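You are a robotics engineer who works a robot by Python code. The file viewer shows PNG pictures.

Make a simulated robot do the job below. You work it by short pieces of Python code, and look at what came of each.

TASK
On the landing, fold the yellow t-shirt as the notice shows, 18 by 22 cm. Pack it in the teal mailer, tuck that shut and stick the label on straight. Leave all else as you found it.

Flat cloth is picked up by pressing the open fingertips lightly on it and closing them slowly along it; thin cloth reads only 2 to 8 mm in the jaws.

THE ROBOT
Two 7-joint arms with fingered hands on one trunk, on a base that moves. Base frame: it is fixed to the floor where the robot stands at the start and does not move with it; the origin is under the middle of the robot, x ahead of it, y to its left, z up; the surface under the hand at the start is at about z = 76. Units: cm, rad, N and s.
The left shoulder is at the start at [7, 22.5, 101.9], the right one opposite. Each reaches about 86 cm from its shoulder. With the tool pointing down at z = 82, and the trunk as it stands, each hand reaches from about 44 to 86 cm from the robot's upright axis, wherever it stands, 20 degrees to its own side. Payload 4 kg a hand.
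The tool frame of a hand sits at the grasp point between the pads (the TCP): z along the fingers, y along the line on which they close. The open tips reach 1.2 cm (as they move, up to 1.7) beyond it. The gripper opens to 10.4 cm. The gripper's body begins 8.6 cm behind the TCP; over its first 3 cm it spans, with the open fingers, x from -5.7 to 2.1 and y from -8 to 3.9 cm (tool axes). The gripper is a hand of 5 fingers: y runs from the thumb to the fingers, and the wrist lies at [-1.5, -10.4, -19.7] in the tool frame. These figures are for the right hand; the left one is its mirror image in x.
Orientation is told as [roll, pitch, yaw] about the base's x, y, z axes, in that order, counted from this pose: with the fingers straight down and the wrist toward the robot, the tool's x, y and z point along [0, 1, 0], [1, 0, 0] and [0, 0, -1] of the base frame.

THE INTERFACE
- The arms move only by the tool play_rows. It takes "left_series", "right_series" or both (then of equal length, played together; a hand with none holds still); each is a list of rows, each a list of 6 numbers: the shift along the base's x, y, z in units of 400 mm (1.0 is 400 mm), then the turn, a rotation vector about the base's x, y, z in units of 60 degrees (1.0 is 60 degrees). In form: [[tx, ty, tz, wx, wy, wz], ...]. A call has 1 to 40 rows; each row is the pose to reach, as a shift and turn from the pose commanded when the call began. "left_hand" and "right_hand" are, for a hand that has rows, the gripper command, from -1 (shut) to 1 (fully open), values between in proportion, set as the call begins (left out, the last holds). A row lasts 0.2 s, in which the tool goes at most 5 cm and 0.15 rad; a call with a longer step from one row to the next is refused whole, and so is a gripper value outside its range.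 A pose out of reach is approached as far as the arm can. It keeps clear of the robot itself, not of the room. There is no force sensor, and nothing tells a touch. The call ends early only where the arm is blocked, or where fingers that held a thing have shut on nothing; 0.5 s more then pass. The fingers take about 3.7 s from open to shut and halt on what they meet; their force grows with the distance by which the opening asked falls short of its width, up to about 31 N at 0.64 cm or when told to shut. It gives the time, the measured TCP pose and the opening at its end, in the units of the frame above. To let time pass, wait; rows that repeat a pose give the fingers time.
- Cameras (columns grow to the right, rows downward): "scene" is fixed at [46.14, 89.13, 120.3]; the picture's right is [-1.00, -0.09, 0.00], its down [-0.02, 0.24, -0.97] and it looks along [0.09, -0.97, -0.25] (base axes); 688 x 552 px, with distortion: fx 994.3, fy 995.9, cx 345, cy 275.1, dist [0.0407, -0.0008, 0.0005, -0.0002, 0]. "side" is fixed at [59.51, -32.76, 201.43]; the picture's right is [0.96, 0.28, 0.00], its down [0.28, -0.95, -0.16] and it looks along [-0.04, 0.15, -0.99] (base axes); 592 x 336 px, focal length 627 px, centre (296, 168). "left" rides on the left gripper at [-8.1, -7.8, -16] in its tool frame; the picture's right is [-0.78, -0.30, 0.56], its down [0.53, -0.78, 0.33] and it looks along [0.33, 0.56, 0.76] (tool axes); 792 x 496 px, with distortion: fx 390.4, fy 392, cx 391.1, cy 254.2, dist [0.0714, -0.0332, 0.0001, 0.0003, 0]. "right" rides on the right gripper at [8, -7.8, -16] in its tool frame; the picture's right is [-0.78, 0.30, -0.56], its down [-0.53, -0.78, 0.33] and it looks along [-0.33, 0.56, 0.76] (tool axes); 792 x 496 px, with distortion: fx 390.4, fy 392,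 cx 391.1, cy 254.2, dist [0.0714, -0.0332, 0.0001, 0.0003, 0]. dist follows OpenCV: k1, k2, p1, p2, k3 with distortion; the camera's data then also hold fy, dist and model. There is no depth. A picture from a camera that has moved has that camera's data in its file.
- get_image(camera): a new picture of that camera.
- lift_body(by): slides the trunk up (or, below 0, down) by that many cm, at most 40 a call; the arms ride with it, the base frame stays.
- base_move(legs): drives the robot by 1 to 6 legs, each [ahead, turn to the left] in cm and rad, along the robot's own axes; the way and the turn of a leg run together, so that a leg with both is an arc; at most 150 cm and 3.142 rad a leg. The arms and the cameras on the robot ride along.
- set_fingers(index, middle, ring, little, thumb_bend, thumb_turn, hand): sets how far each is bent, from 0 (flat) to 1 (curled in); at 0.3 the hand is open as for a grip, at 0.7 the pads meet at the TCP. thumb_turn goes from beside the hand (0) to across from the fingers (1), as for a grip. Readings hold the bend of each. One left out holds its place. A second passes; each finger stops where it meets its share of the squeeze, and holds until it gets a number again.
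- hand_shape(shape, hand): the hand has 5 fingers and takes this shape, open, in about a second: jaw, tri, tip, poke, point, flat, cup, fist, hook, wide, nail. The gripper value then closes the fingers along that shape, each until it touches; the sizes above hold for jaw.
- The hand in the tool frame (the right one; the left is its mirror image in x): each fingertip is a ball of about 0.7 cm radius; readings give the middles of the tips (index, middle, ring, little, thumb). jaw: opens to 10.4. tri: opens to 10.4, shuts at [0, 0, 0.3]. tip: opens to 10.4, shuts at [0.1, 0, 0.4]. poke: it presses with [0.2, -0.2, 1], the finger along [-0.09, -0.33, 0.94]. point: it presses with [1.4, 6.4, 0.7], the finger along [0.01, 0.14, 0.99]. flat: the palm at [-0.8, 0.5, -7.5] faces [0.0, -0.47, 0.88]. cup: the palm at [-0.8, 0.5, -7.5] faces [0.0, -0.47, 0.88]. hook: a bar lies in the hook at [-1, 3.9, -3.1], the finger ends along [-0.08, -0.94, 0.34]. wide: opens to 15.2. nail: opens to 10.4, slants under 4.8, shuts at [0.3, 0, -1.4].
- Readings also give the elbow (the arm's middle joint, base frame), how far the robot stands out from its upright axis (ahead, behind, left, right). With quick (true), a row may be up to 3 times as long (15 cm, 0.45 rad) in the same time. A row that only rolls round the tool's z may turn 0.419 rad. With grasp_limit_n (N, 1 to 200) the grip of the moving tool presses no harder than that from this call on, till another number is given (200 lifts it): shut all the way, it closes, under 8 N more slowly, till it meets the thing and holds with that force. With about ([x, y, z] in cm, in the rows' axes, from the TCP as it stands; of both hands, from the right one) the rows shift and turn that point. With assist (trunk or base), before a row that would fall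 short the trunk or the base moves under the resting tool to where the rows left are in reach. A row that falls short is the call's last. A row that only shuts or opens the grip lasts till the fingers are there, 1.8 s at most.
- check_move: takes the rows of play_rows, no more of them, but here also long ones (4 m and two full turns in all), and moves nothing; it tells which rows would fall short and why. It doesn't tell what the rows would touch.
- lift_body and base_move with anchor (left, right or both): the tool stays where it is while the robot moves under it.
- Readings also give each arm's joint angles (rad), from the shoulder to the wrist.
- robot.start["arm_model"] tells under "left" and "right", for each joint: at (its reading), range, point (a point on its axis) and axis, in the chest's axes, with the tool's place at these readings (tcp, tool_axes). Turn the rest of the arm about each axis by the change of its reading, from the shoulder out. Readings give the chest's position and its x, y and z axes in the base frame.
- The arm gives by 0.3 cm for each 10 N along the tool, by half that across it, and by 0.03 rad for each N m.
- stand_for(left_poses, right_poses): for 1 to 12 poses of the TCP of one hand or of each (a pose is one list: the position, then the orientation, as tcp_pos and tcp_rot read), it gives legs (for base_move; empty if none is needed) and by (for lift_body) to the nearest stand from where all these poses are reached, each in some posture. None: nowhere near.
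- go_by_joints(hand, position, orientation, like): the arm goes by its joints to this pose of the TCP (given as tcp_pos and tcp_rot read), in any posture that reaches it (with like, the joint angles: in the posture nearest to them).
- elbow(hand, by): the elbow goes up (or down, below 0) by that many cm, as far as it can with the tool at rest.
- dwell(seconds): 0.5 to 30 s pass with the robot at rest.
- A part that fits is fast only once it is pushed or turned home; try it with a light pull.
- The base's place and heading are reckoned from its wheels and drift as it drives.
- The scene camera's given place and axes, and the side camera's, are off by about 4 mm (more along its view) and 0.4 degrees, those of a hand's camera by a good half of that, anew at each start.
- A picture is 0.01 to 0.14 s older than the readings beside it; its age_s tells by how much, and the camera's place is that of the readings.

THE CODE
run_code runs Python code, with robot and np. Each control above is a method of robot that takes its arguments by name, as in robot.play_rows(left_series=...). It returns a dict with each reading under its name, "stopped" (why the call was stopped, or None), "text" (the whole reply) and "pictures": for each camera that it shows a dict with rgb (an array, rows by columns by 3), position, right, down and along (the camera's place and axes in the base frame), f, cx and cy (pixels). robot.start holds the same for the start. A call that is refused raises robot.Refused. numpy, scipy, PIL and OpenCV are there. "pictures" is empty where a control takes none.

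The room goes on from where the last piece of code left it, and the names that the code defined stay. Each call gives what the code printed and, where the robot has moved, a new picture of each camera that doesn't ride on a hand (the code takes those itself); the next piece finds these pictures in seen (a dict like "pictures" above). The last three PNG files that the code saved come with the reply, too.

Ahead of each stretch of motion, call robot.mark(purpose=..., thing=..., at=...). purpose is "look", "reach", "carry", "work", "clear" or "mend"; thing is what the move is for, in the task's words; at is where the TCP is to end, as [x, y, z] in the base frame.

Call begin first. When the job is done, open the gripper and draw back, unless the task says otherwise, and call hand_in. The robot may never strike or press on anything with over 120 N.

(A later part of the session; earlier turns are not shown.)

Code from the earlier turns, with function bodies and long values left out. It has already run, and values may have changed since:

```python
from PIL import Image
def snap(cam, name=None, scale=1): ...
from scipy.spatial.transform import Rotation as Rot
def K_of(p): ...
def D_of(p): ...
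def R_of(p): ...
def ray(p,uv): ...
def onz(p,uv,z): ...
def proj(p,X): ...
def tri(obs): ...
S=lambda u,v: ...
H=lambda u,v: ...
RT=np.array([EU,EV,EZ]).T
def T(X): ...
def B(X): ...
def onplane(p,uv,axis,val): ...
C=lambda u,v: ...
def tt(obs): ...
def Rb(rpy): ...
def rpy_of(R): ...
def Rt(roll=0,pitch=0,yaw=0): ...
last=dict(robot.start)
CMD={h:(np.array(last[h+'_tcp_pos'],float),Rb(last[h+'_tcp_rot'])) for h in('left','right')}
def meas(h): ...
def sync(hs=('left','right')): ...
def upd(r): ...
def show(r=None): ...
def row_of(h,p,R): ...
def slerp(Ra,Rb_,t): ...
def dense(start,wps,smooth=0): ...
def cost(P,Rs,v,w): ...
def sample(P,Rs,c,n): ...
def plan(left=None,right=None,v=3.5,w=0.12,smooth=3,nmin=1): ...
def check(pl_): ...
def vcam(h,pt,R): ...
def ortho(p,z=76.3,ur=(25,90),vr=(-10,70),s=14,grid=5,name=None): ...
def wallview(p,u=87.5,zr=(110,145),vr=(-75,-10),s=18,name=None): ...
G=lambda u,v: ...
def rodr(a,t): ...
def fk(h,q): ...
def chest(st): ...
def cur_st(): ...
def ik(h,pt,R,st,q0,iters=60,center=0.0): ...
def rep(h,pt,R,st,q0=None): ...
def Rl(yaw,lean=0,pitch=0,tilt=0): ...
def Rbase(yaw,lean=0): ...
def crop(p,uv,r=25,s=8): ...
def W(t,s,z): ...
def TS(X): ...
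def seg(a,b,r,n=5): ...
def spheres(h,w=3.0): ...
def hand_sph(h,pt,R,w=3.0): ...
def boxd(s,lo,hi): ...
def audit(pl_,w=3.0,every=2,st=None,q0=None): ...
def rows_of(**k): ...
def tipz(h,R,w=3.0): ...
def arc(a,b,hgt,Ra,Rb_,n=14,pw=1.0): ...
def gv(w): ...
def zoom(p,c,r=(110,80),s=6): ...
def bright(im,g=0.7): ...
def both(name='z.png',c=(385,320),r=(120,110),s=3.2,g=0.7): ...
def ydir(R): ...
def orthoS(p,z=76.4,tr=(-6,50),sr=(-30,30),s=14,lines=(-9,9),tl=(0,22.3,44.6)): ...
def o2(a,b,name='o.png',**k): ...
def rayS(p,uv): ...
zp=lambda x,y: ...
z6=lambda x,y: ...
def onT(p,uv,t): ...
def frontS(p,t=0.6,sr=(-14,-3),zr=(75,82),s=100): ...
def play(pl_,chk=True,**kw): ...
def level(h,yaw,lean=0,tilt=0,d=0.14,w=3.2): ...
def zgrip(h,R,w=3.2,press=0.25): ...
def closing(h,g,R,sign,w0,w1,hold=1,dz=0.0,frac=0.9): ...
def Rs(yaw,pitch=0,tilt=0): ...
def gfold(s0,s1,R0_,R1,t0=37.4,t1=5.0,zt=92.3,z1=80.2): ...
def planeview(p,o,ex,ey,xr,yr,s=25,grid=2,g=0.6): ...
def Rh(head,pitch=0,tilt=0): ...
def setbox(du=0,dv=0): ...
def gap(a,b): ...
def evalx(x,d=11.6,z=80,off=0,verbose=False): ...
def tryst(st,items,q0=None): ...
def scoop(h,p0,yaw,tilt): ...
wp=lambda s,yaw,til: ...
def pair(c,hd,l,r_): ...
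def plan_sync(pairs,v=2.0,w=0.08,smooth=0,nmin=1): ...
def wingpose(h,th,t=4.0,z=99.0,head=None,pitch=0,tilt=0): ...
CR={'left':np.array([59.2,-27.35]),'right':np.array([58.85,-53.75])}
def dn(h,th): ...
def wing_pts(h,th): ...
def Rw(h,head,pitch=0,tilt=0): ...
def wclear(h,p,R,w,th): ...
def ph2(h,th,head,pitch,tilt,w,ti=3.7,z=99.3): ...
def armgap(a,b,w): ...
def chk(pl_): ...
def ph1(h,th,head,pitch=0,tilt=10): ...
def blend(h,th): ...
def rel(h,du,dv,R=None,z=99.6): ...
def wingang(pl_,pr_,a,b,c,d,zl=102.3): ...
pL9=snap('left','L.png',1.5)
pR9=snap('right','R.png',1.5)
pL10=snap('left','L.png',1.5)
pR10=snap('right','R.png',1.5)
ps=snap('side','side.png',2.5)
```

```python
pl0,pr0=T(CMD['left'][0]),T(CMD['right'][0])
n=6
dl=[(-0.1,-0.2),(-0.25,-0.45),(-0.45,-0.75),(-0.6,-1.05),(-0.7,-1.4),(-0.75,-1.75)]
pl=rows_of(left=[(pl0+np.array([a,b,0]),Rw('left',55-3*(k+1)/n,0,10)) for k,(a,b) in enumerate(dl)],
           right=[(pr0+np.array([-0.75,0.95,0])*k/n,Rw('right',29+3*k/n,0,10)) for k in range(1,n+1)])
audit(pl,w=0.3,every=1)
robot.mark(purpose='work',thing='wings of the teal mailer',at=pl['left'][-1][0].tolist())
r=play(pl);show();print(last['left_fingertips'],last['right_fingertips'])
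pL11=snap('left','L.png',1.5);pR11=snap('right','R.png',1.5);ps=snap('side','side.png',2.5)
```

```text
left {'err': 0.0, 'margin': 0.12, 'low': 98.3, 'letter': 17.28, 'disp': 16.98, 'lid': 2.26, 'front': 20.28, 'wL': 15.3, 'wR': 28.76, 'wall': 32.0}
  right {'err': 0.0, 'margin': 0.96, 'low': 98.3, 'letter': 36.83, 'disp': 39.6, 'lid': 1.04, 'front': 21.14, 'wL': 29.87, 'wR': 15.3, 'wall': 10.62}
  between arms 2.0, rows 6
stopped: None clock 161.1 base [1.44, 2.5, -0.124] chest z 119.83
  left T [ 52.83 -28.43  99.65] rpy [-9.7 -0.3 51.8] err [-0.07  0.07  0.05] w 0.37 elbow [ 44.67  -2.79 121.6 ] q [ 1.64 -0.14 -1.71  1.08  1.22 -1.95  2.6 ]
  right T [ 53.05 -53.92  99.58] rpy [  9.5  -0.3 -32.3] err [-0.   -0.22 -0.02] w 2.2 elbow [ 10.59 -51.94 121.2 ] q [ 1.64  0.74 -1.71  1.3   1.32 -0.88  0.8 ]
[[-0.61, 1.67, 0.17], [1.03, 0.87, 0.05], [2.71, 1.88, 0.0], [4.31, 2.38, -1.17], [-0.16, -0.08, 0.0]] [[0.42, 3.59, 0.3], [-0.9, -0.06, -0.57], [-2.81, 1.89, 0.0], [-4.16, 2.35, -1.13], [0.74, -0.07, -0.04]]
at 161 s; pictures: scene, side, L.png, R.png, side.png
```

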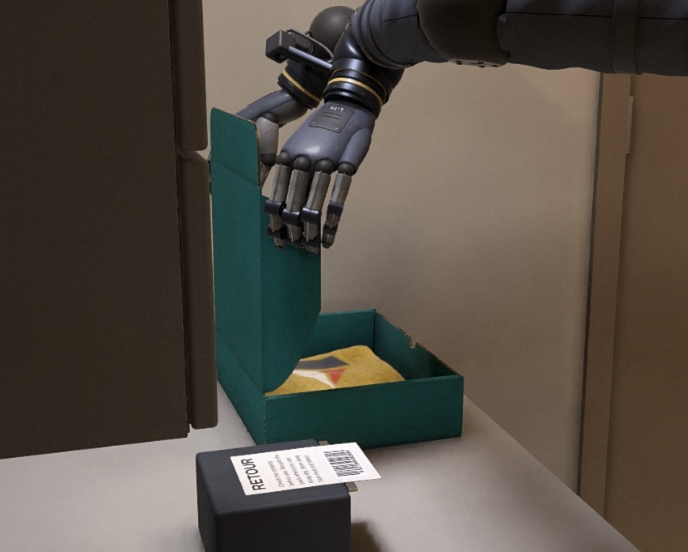

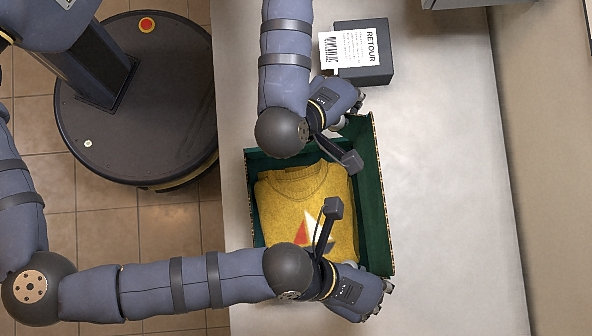

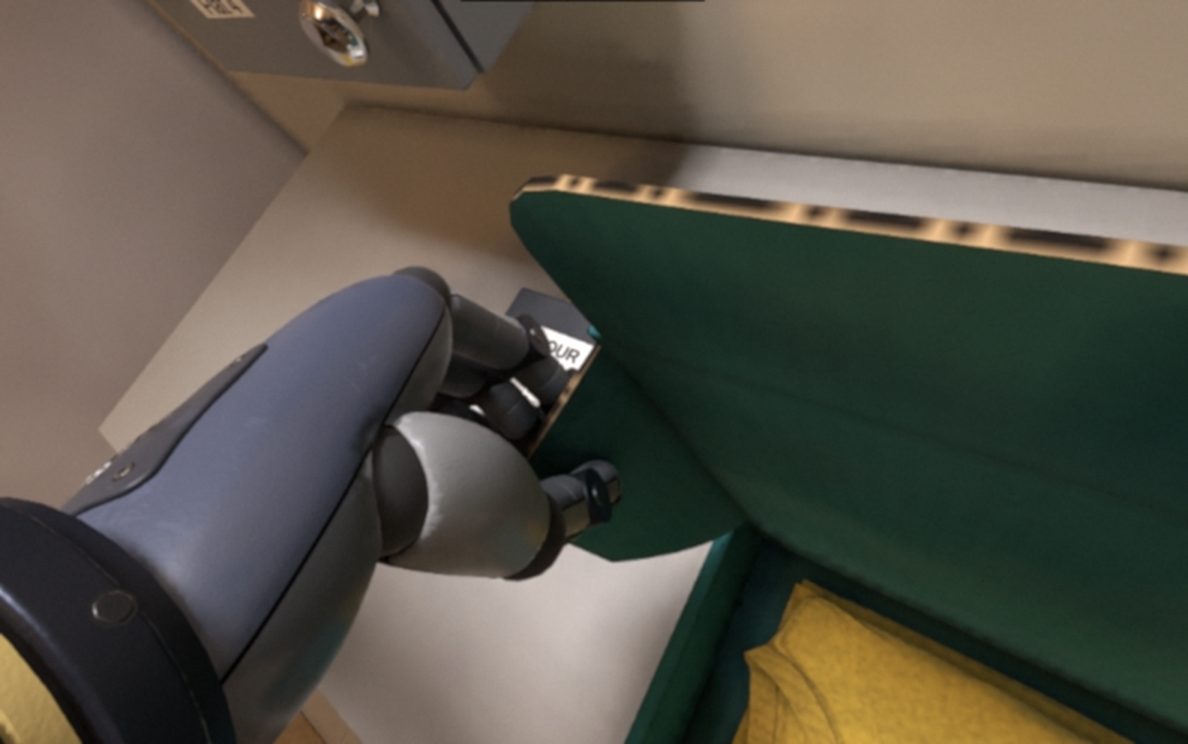

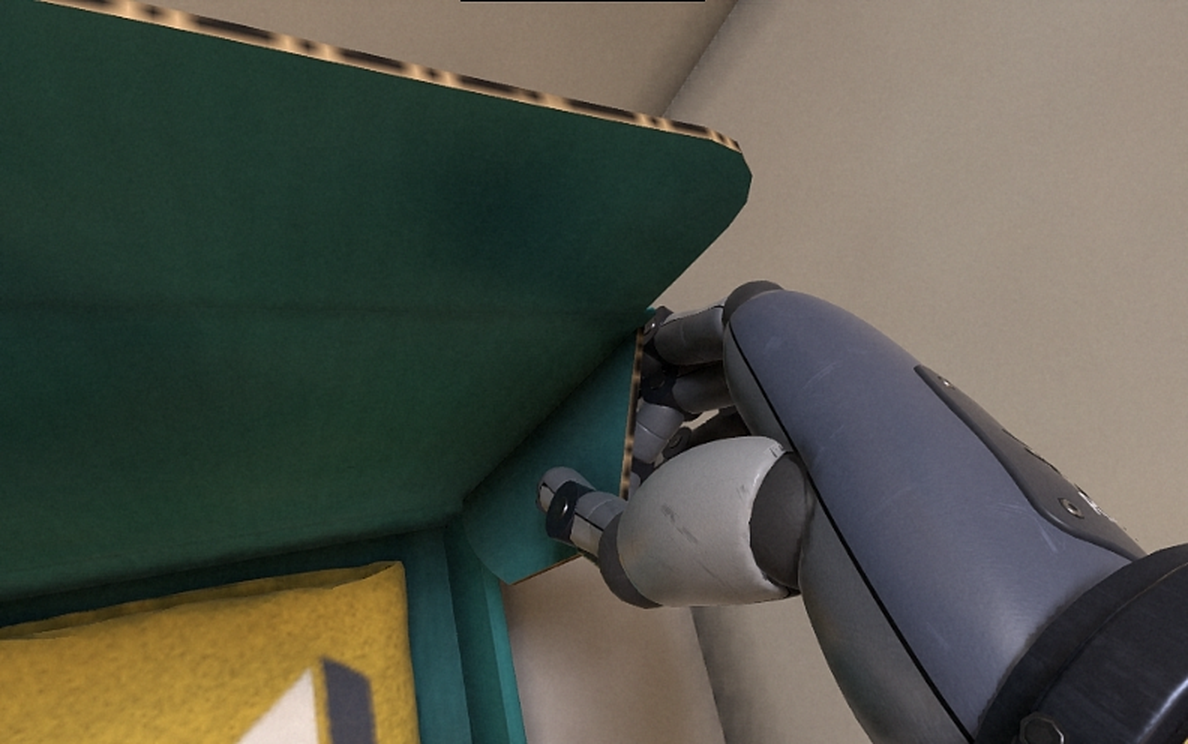

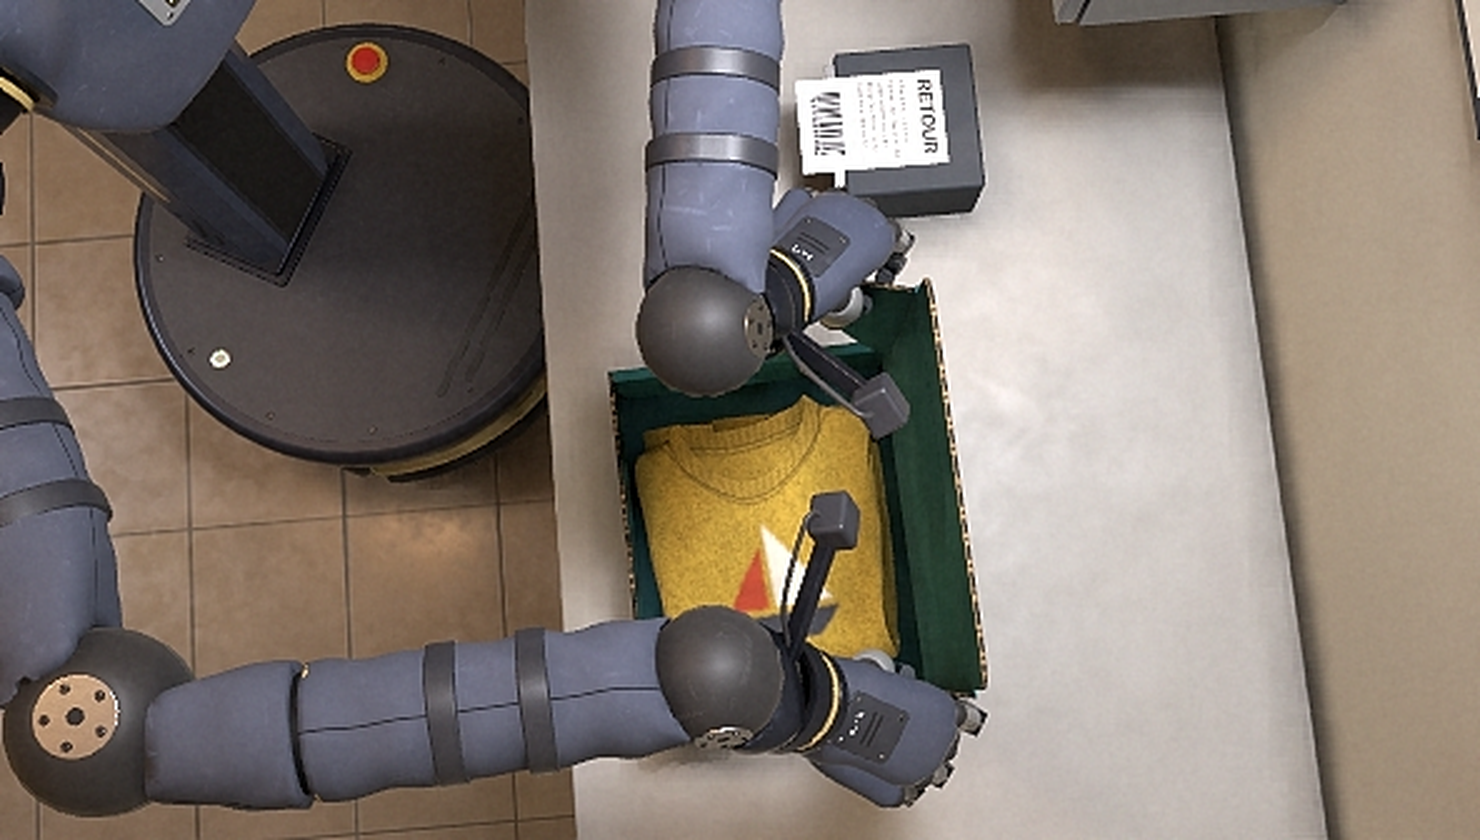

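```python
wingang(pL11,pR11,(599,347),(529,458),(637,332),(622,498))
print('front L',onplane(ps,[S(609,372)],2,82.6),'flap top',onplane(ps,[S(930,287)],2,110.5),onplane(ps,[S(985,682)],2,110.5))
for h in('left','right'):
    p,R=meas(h);print(h,(T(p)+T(np.array(last[h+'_fingertips'])@R.T)).round(2)[[0,1,2,4]].tolist())
print(last['left_bend'],last['right_bend'])
```

```text
L notch [ 55.93 -29.   104.3 ] ang 64.7 3.7 R notch [ 56.52 -54.53 104.1 ] ang 99.1 4.4
front L [ 35.57 -28.11  82.6 ] flap top [ 56.92 -30.11 110.5 ] [ 57.71 -53.47 110.5 ]
left [[54.36, -27.51, 99.59], [52.58, -27.12, 99.43], [51.89, -25.3, 99.2], [52.9, -28.59, 99.68]]
right [[56.33, -55.45, 99.37], [52.47, -54.72, 99.99], [53.17, -57.28, 99.13], [53.38, -53.27, 99.74]]
[0.64, 0.7, 0.62, 0.59, 0.74, 1.0] [0.48, 0.74, 0.61, 0.59, 0.74, 0.99]
at 161 s; pictures: none, as the robot has not moved
```

```python
CR['left']=np.array([56.05,-29.0]);CR['right']=np.array([56.6,-54.55])
LIDP=np.array([[56.05+0.55*(-29.0-v)/25.55+0.04*(z-104),v,z] for v in np.arange(-54.55,-28.9,0.3) for z in np.arange(94,110.8,0.3) if z<104.5 or -54.05<v<-29.5])
seqL=[(60,50,0,10,1.0,2.6),(55,45,1,11,1.6,3.2),(51,40,2,11,2.1,3.8),(49,35,3,12,2.7,4.2),(53,32,4,12,3.2,4.3),(61,29,5,13,3.8,4.3),(71,26,7,13,4,4.3),(82,23,9,14,4,4.3),(93,20,11,14,4,4.3),(103,17,12,15,4,4.3),(112,14,13,15,4,4.3),(119,12,14,15,4,4.3)]
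L_=[ph2('left',th,hd,pi,tl,w,ti=ti,z=99.5) for th,hd,pi,tl,w,ti in seqL]
pr0,Rr0=T(CMD['right'][0]),CMD['right'][1];c0=np.r_[CR['right']+[-0.2,-0.6],99.6]
R_=[]
for k,a in enumerate([0,0,0,0,0,0,2,5,8,11,14,16]):
    Q=Rot.from_euler('z',-a,degrees=True).as_matrix();R_.append((c0+Q@(pr0-c0),RT@Q@RT.T@Rr0))
for (th,hd,pi,tl,w,ti),a,b in zip(seqL,L_,R_):print(th,a[0].round(1),np.round(wclear('left',*a,w,th),2),round(armgap(a,b,w),1))
pl=rows_of(left=L_,right=R_);audit(pl,w=3,every=1)
```

```text
60 [ 52.9 -27.5  99.8] [0.03 0.6  1.82] 2.8
55 [ 52.4 -27.1  99.7] [0.03 1.18 2.39] 2.9
51 [ 51.8 -26.6  99.7] [0.03 1.65 2.98] 3.4
49 [ 51.3 -26.2  99.6] [0.03 2.16 3.37] 4.5
53 [ 50.8 -26.4  99.6] [0.03 2.48 3.45] 4.9
61 [ 50.1 -26.8  99.5] [0.04 2.86 3.42] 5.6
71 [ 49.5 -27.4  99.4] [0.04 2.89 3.39] 6.2
82 [ 49.1 -28.   99.3] [0.03 2.85 3.26] 7.4
93 [ 48.9 -28.6  99.2] [0.03 2.95 2.94] 8.0
103 [ 48.9 -29.2  99.1] [0.03 3.16 2.68] 7.7
112 [ 48.9 -29.8  99.1] [0.02 3.44 2.43] 7.4
119 [ 49.1 -30.2  99. ] [0.02 3.66 2.28] 7.2
  left {'err': 0.0, 'margin': 0.14, 'low': 97.5, 'letter': 17.02, 'disp': 16.19, 'lid': 2.18, 'front': 17.11, 'wL': 14.88, 'wR': 26.93, 'wall': 33.09}
  right {'err': 0.0, 'margin': 0.82, 'low': 98.3, 'letter': 33.77, 'disp': 37.72, 'lid': 1.12, 'front': 20.4, 'wL': 28.15, 'wR': 15.3, 'wall': 11.43}
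  between arms 2.8, rows 12
at 161 s; pictures: none, as the robot has not moved
```

```python
robot.mark(purpose='work',thing='wings of the teal mailer',at=pl['left'][-1][0].tolist())
r=play(pl,left_hand=gv(4.0));show();print(last['left_fingertips'],last['right_fingertips'])
pL12=snap('left','L.png',1.5);pR12=snap('right','R.png',1.5);ps=snap('side','side.png',2.5)
```

```text
stopped: None clock 164.2 base [1.44, 2.5, -0.124] chest z 119.98
  left T [ 49.04 -30.22  99.04] rpy [-15.  -14.   12.1] err [-0.04 -0.02 -0.01] w 4.0 elbow [ 46.85   0.12 122.2 ] q [ 1.65 -0.03 -1.82  1.6   0.84 -1.78  2.39]
  right T [ 53.54 -52.93  99.56] rpy [ 10.1  -0.3 -48. ] err [-0.04 -0.1  -0.04] w 2.14 elbow [ 12.01 -51.31 121.8 ] q [ 1.65  0.69 -1.75  1.36  1.12 -1.02  1.24]
[[-0.63, 2.73, 0.36], [1.08, 2.73, 0.24], [2.77, 2.7, 0.0], [4.37, 3.04, -1.22], [0.01, -2.8, 0.33]] [[0.43, 3.48, 0.38], [-0.9, -0.06, -0.57], [-2.81, 1.89, 0.0], [-4.16, 2.35, -1.13], [0.81, -0.17, 0.11]]
at 164 s; pictures: scene, side, L.png, R.png, side.png
```

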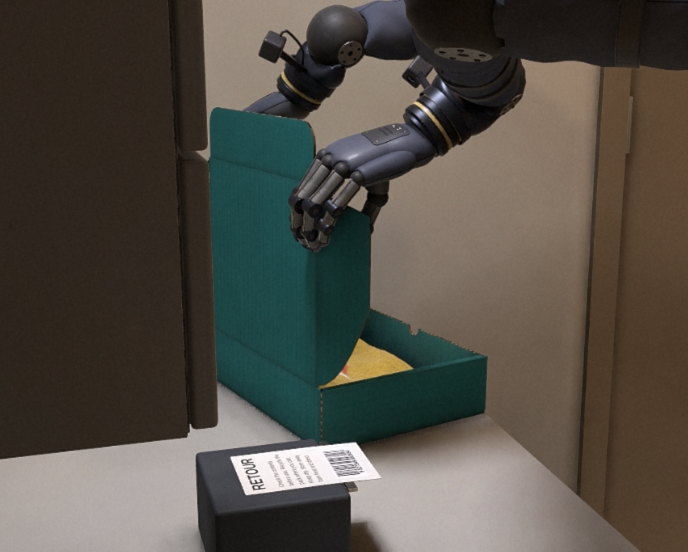

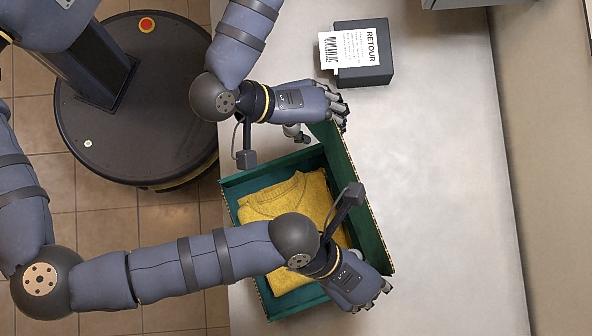

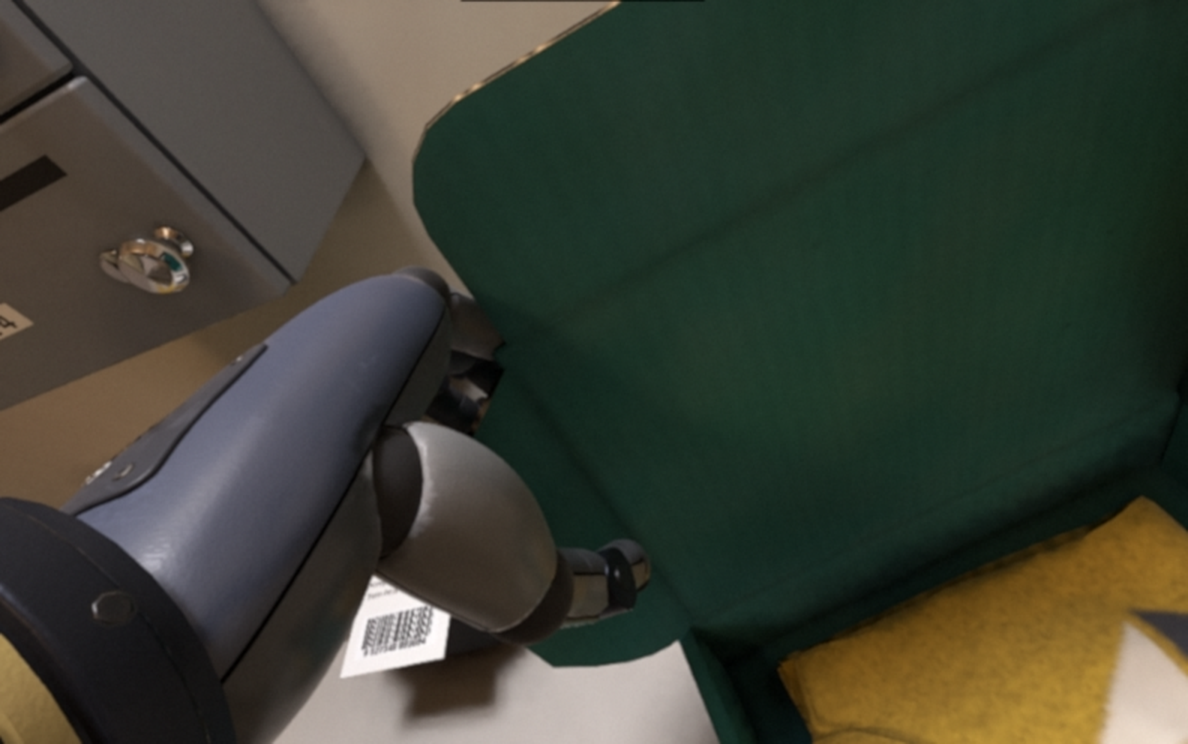

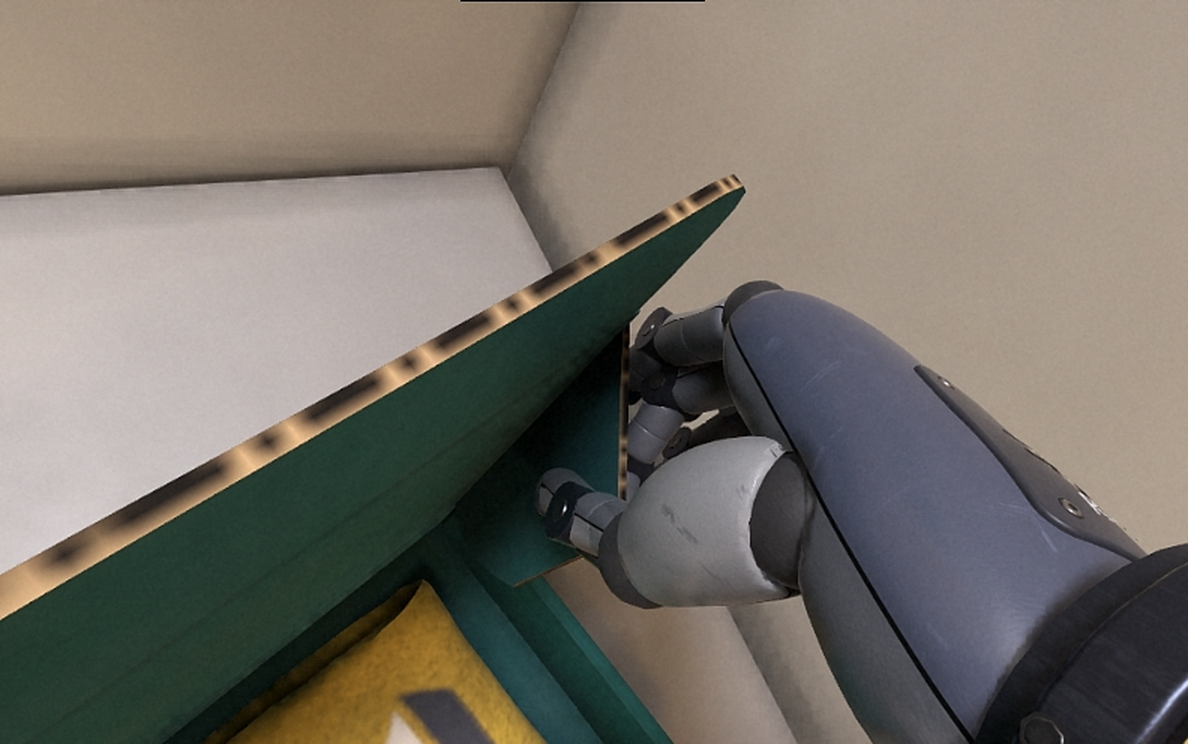

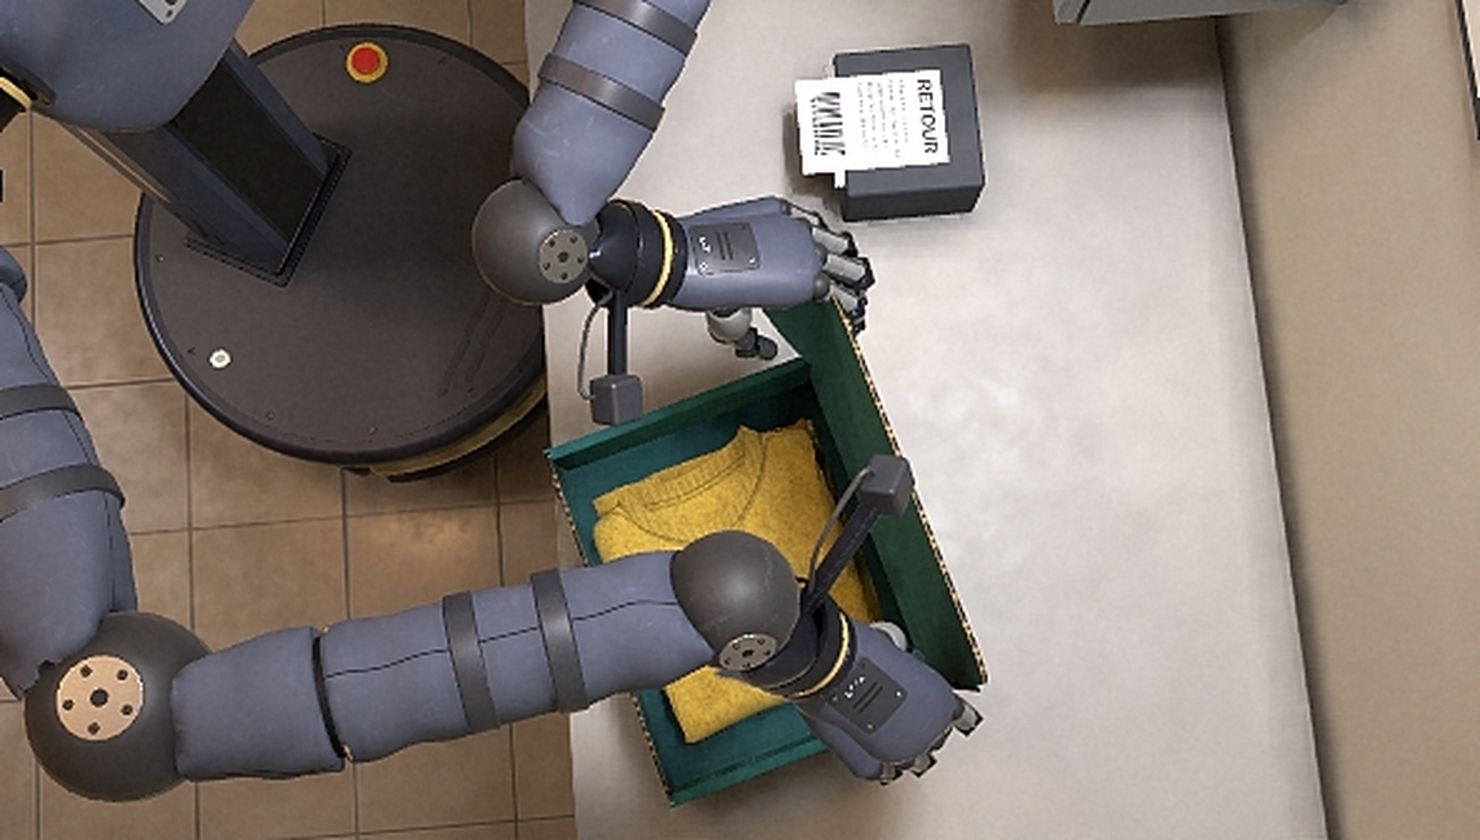

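```python
print('front L',onplane(ps,[S(545,455)],2,82.6),'front R',onplane(ps,[S(673,806)],2,82.6),'back L',onplane(ps,[S(806,358)],2,82.6),'flap top',onplane(ps,[S(836,305)],2,110.5),onplane(ps,[S(985,678)],2,110.5))
print('shelf edge',onplane(ps,[S(553,455),S(572,740)],2,76.05))
wingang(pL12,pR12,(506,350),(474,436),(622,328),(620,497))
print('L wing low corner',onplane(pL12,[H(553,665)],2,92.0),onplane(pL12,[H(553,665)],2,92.5),'hinge L',onplane(pL12,[H(690,628)],2,83))
print('wing low corner tri',tt([(pL12,H(553,665)),(ps,S(764,308))]))
for h in('left','right'):
    p,R=meas(h);print(h,(T(p)+T(np.array(last[h+'_fingertips'])@R.T)).round(2).tolist())
pc=snap('scene','scene.png',2)
Image.fromarray(np.hstack([bright(zoom(pL12,H(520,420),(70,70),5),0.5),bright(zoom(ps,S(810,320),(35,35),10),0.6)])).save('z8.png')
```

```text
front L [ 30.24 -34.16  82.6 ] front R [ 38.05 -61.05  82.6 ] back L [ 50.82 -28.25  82.6 ] flap top [ 51.24 -30.75 110.5 ] [ 57.74 -53.25 110.5 ]
shelf edge [[ 30.14 -33.23  76.05]
 [ 30.21 -55.88  76.05]]
L notch [ 50.8  -29.62 104.3 ] ang 25.4 2.4 R notch [ 56.96 -54.06 104.1 ] ang 109.6 4.5
L wing low corner [ 46.53 -25.35  92.  ] [ 46.34 -25.6   92.5 ] hinge L [ 50.59 -28.9   83.  ]
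wing low corner tri (array([ 47.23, -25.48,  91.09]), array([0.66, 0.66]))
left [[51.82, -30.34, 99.52], [51.54, -28.68, 99.2], [51.21, -27.02, 99.0], [50.96, -25.17, 99.82], [46.47, -30.85, 98.05]]
right [[56.23, -55.19, 99.28], [52.76, -53.55, 99.96], [52.75, -56.19, 99.08], [51.92, -57.55, 99.96], [54.03, -52.26, 99.59]]
at 164 s; pictures: scene.png, z8.png
```

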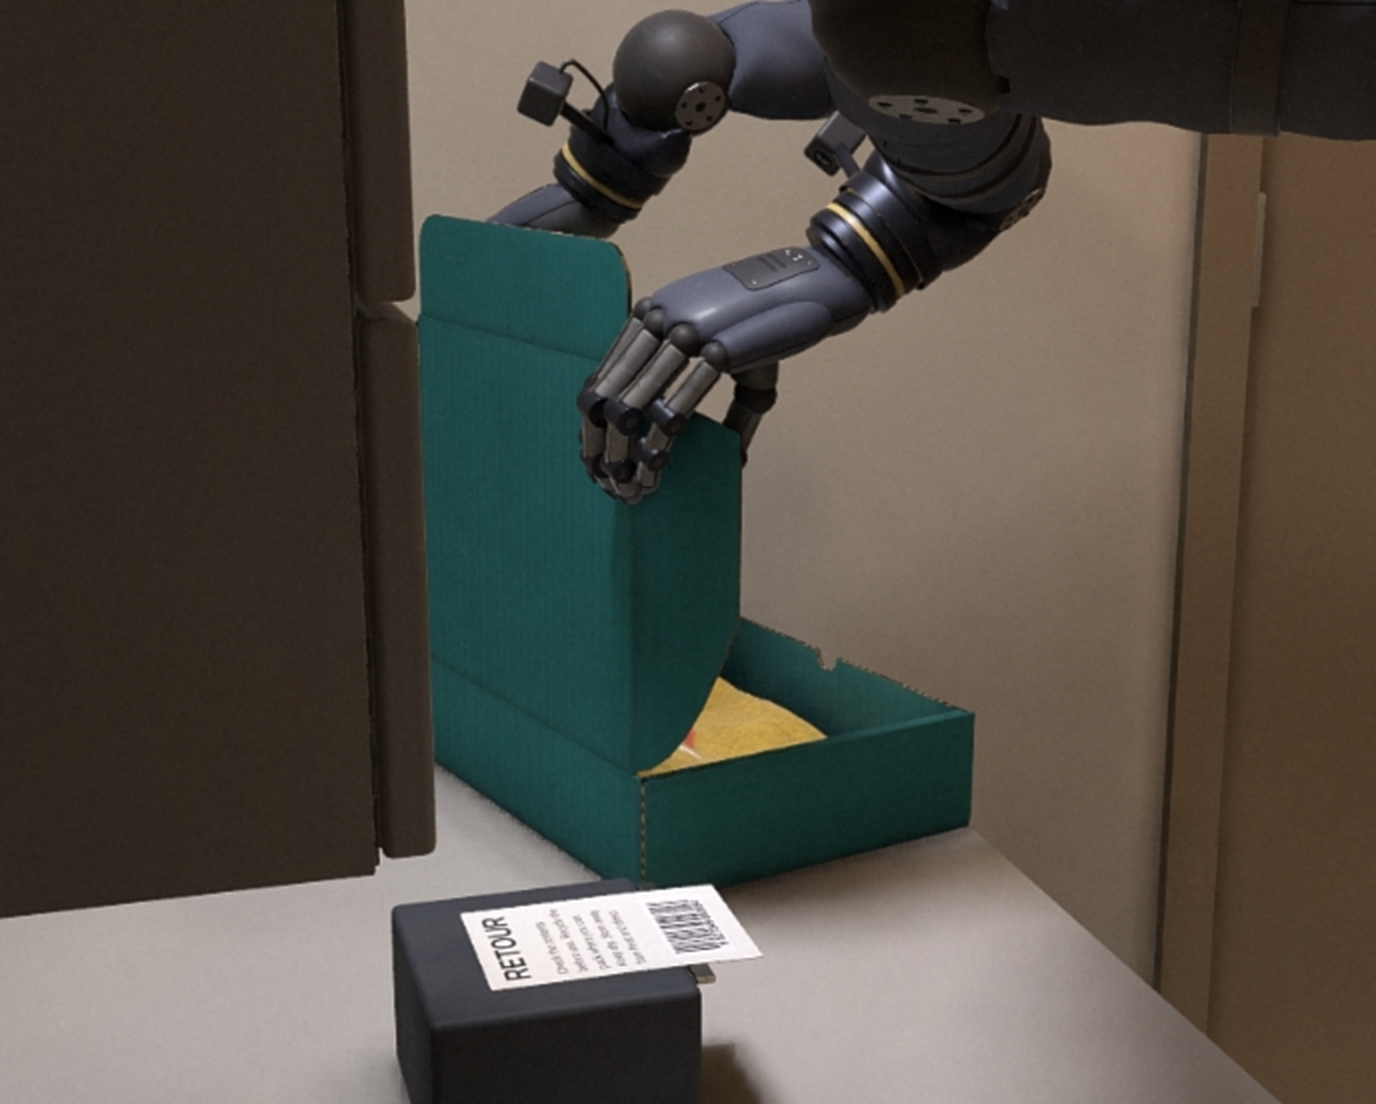

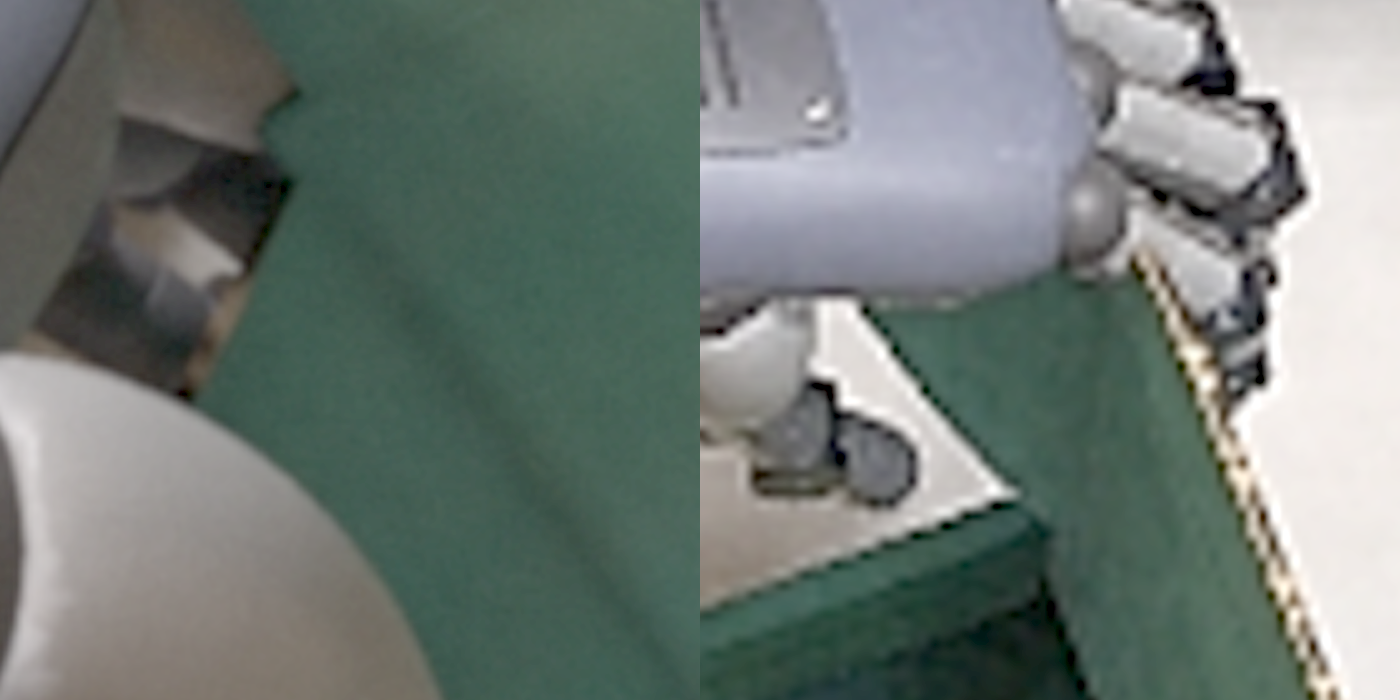

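```python
CR['left']=np.array([50.65,-29.25]);CR['right']=np.array([56.95,-54.1])
e_=(CR['right']-CR['left'])
LIDP=np.array([np.r_[CR['left']+e_*s,z] for s in np.linspace(0,1,80) for z in np.arange(94,110.8,0.3) if z<104.5 or 0.02<s<0.98])
d,n=dn('left',48);tgt=np.r_[CR['left'],99.6]+d*3.45
p0=T(CMD['left'][0])
pl=plan(left=[(p0+[0.35,1.3,0.2],Rw('left',20,11,14)),(tgt+[0.3,-0.6,0],Rw('left',36,5,12)),(tgt,Rw('left',50,0,10))],v=1.2,w=0.12,smooth=1)
for p,R in pl['left']:print(T(p).round(1),np.round(wclear('left',T(p),R,3.4,48),2),round(armgap((T(p),R),(T(CMD['right'][0]),CMD['right'][1]),3),1))
audit(pl,w=3.4,every=1)
```

```text
[ 49.3 -29.3  99.2] [0.33 2.13 0.3 ] 6.3
[ 49.2 -28.7  99.3] [0.58 1.8  0.58] 5.6
[ 48.9 -28.2  99.4] [0.82 1.8  0.9 ] 5.0
[ 48.5 -27.7  99.5] [1.06 1.77 1.46] 4.7
[ 48.3 -27.4  99.6] [1.27 1.73 2.  ] 4.7
[ 48.2 -27.2  99.6] [1.45 1.67 2.46] 3.8
[ 48.1 -26.9  99.6] [1.52 1.58 2.92] 3.0
  left {'err': 0.0, 'margin': 0.2, 'low': 97.67, 'letter': 16.72, 'disp': 16.71, 'lid': 5.21, 'front': 17.29, 'wL': 14.92, 'wR': 27.54, 'wall': 33.22}
  between arms 3.0, rows 7
at 164 s; pictures: none, as the robot has not moved
```

```python
robot.mark(purpose='mend',thing='left wing of the teal mailer',at=pl['left'][-1][0].tolist())
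r=play(pl);show()
pL13=snap('left',None)
r=upd(robot.set_fingers(index=0.48,middle=0.76,thumb_bend=0.74,hand='left'))
print(last['left_bend'],last['right_bend']);print(last['left_fingertips'],last['right_fingertips']);show()
pL14=snap('left','L.png',1.5);pR14=snap('right','R.png',1.5);ps=snap('side','side.png',2.5)
```

```text
stopped: None clock 166.3 base [1.44, 2.5, -0.124] chest z 119.17
  left T [ 48.09 -26.97  99.62] rpy [-10.1  -0.3  50. ] err [ 0.   -0.03  0.02] w 3.94 elbow [ 45.34  -1.87 121.9 ] q [ 1.66 -0.1  -1.7   1.31  1.29 -2.01  2.75]
  right T [ 53.55 -52.86  99.59] rpy [ 10.1  -0.2 -47.8] err [-0.03 -0.03 -0.01] w 2.17 elbow [ 12.04 -51.22 121.7 ] q [ 1.68  0.69 -1.77  1.36  1.15 -1.02  1.23]
[0.48, 0.71, 0.55, 0.54, 0.73, 1.0] [0.49, 0.75, 0.61, 0.59, 0.74, 0.99]
[[-0.59, 3.48, 0.4], [1.12, 1.08, -0.18], [2.77, 2.7, 0.0], [4.37, 3.04, -1.22], [-0.29, -0.22, 0.1]] [[0.43, 3.48, 0.38], [-0.9, -0.06, -0.57], [-2.81, 1.89, 0.0], [-4.16, 2.35, -1.13], [0.8, -0.08, 0.16]]
stopped: None clock 167.6 base [1.44, 2.5, -0.124] chest z 119.2
  left T [ 48.09 -26.94  99.59] rpy [-10.1  -0.3  49.8] err [ 0.   -0.   -0.01] w 2.26 elbow [ 45.34  -1.87 121.8 ] q [ 1.66 -0.1  -1.7   1.31  1.29 -2.01  2.75]
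  right T [ 53.59 -52.9   99.58] rpy [ 10.2  -0.2 -47.8] err [ 0.01 -0.07 -0.02] w 2.17 elbow [ 12.04 -51.22 121.7 ] q [ 1.68  0.69 -1.76  1.36  1.15 -1.01  1.23]
at 168 s; pictures: scene, side, L.png, R.png, side.png
```

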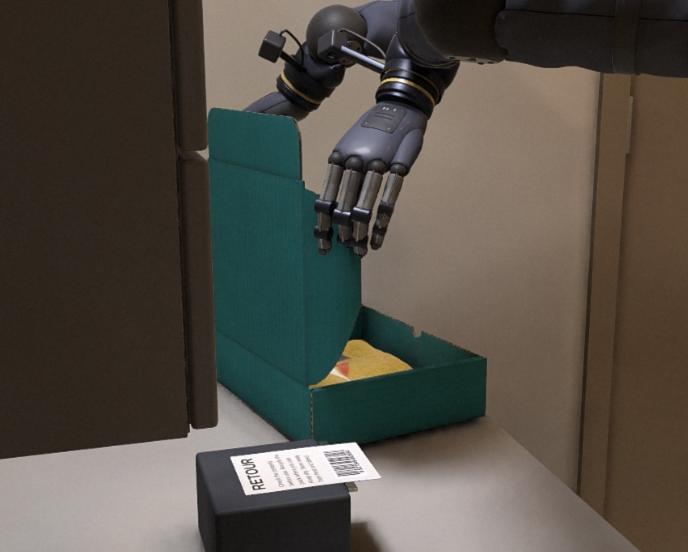

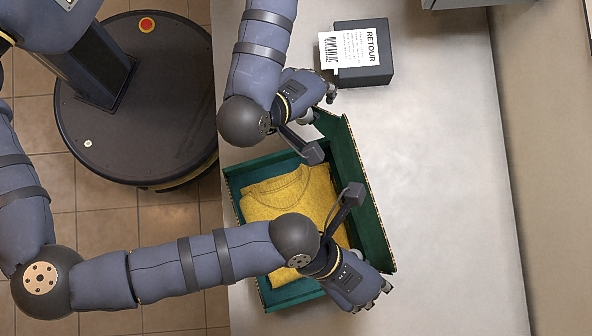

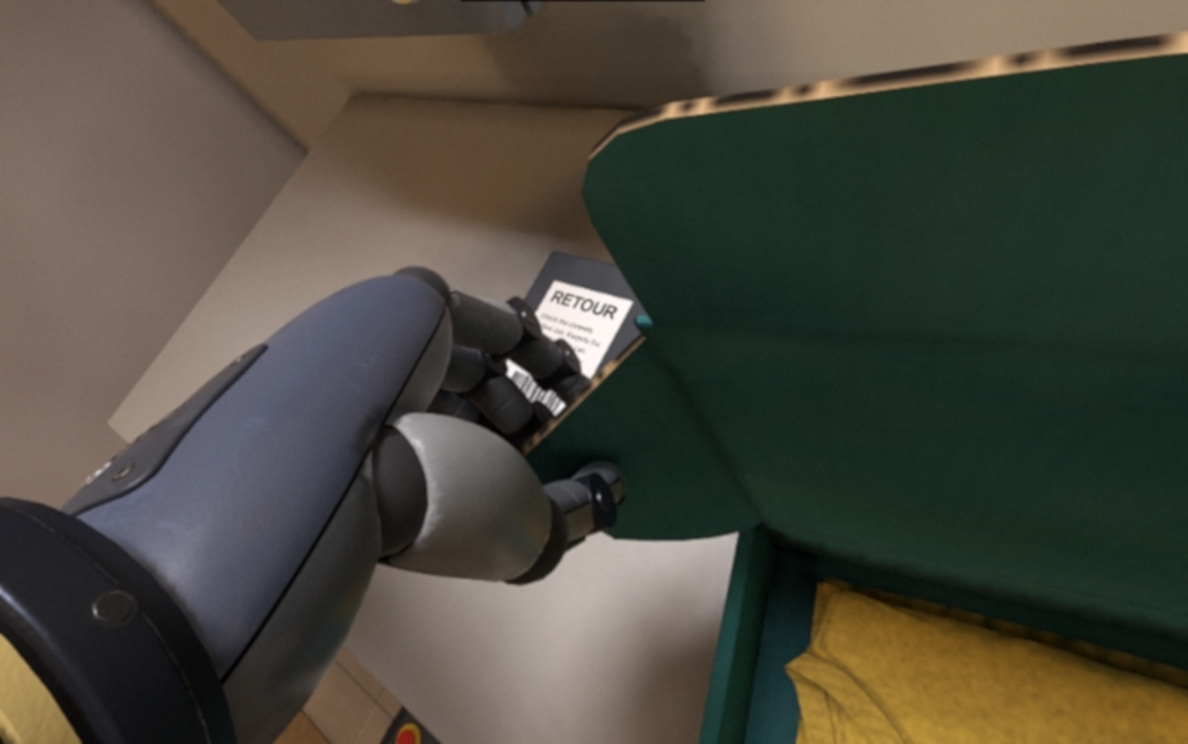

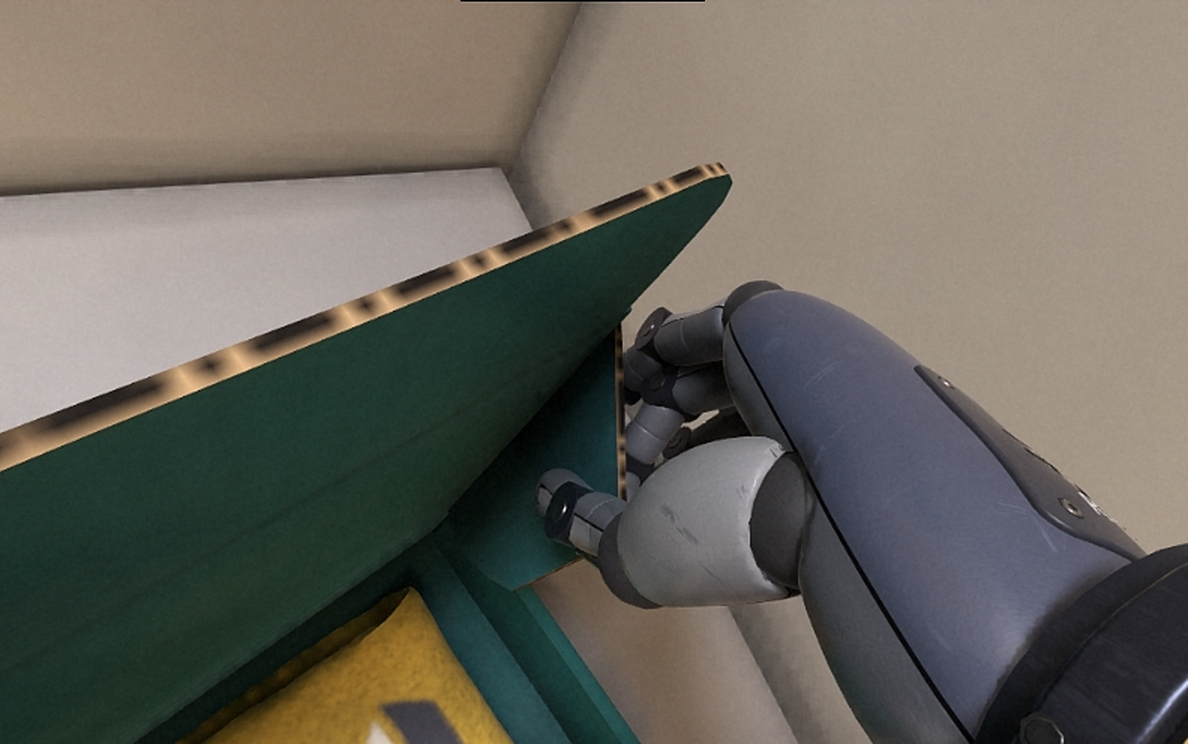

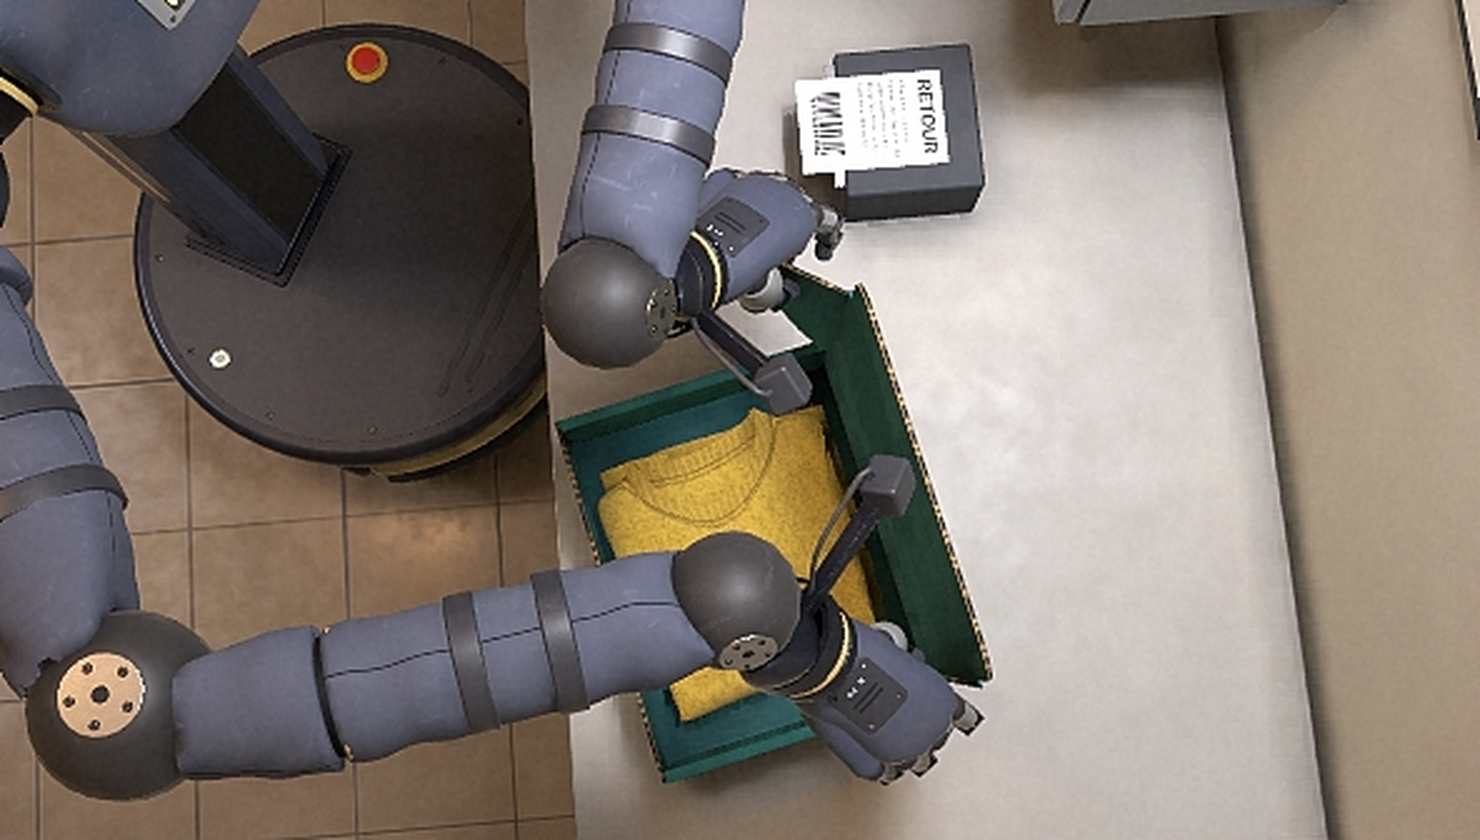

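```python
wingang(pL14,pR14,(645,339),(525,454),(615,324),(620,497))
print('front L',onplane(ps,[S(557,425)],2,82.6),'front R',onplane(ps,[S(664,782)],2,82.6),'flap top',onplane(ps,[S(862,290)],2,110.5),onplane(ps,[S(990,672)],2,110.5))
for h in('left','right'):
    p,R=meas(h);print(h,(T(p)+T(np.array(last[h+'_fingertips'])@R.T)).round(2)[[0,1,2,4]].tolist())
```

```text
L notch [ 51.73 -28.75 104.3 ] ang 51.7 4.9 R notch [ 57.19 -53.87 104.1 ] ang 106.9 4.6
front L [ 31.31 -31.91  82.6 ] front R [ 37.51 -59.27  82.6 ] flap top [ 52.86 -29.96 110.5 ] [ 58.06 -52.93 110.5 ]
left [[50.83, -24.7, 99.32], [47.92, -25.39, 99.58], [47.75, -23.12, 99.12], [48.18, -27.31, 99.54]]
right [[56.29, -55.15, 99.29], [52.82, -53.52, 99.98], [52.81, -56.16, 99.09], [54.14, -52.29, 99.56]]
at 168 s; pictures: none, as the robot has not moved
```

```python
pr0,Rr0=T(CMD['right'][0]),CMD['right'][1];c0=np.array([57.0,-54.4,99.6])
N=12;L_=[];R_=[]
for k in range(1,N+1):
    s=k/N;sy=min(1,s*1.35)
    cr=np.array([57.19+0.5*sy,-53.87]);yw=np.radians(12.4*(1-sy));cl=cr+25.7*np.array([-np.sin(yw),np.cos(yw)])
    th=39+(121-39)*s+np.degrees(yw)
    d,n=dn('left',th);mid=np.r_[cl,99.56]+d*4.33+np.array([0,-0.25*min(1,3*s),0])
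    R=Rw('left',50+1*s,0,10+5*s);off=np.array([0.42,0.43,-0.04])*(1-s)+np.array([0.05,-0.05,-0.2])*s
    L_.append((mid-T(R@off),R))
    Q=Rot.from_euler('z',16*s,degrees=True).as_matrix()
    p=c0+Q@(pr0-c0)+[0.5*sy,0.15*s,0];R_.append((p,Rw('right',48-16*s,0,10+3*s)))
    print(round(th),L_[-1][0].round(1),R_[-1][0].round(1),round(armgap(L_[-1],R_[-1],1.0),1))
pl=rows_of(left=L_,right=R_);audit(pl,w=1,every=2);chk(pl)
```

```text
57 [ 48.8 -26.9  99.6] [ 53.6 -52.9  99.6] 2.7
62 [ 49.2 -27.1  99.6] [ 53.6 -53.   99.6] 2.3
68 [ 49.7 -27.4  99.5] [ 53.6 -53.   99.6] 2.0
73 [ 50.3 -27.8  99.5] [ 53.7 -53.1  99.6] 1.7
79 [ 50.9 -28.   99.5] [ 53.7 -53.2  99.6] 1.4
84 [ 51.5 -28.3  99.5] [ 53.7 -53.2  99.6] 1.3
89 [ 52.2 -28.7  99.5] [ 53.8 -53.3  99.6] 1.2
95 [ 52.9 -29.   99.5] [ 53.8 -53.4  99.6] 1.3
100 [ 53.5 -29.4  99.4] [ 53.8 -53.5  99.6] 1.4
107 [ 53.7 -29.8  99.4] [ 53.8 -53.5  99.6] 1.3
114 [ 53.8 -30.3  99.4] [ 53.8 -53.6  99.6] 1.4
121 [ 54.1 -30.7  99.4] [ 53.8 -53.7  99.6] 1.5
  left {'err': 0.0, 'margin': 0.14, 'low': 97.96, 'letter': 18.64, 'disp': 17.08, 'lid': 1.68, 'front': 18.23, 'wL': 14.98, 'wR': 26.62, 'wall': 30.86}
  right {'err': 0.0, 'margin': 0.89, 'low': 98.24, 'letter': 34.04, 'disp': 38.47, 'lid': 0.97, 'front': 21.09, 'wL': 28.84, 'wR': 15.25, 'wall': 11.13}
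  between arms 1.2, rows 12
12 rows: ['every row is in reach']
at 168 s; pictures: scene, side
```

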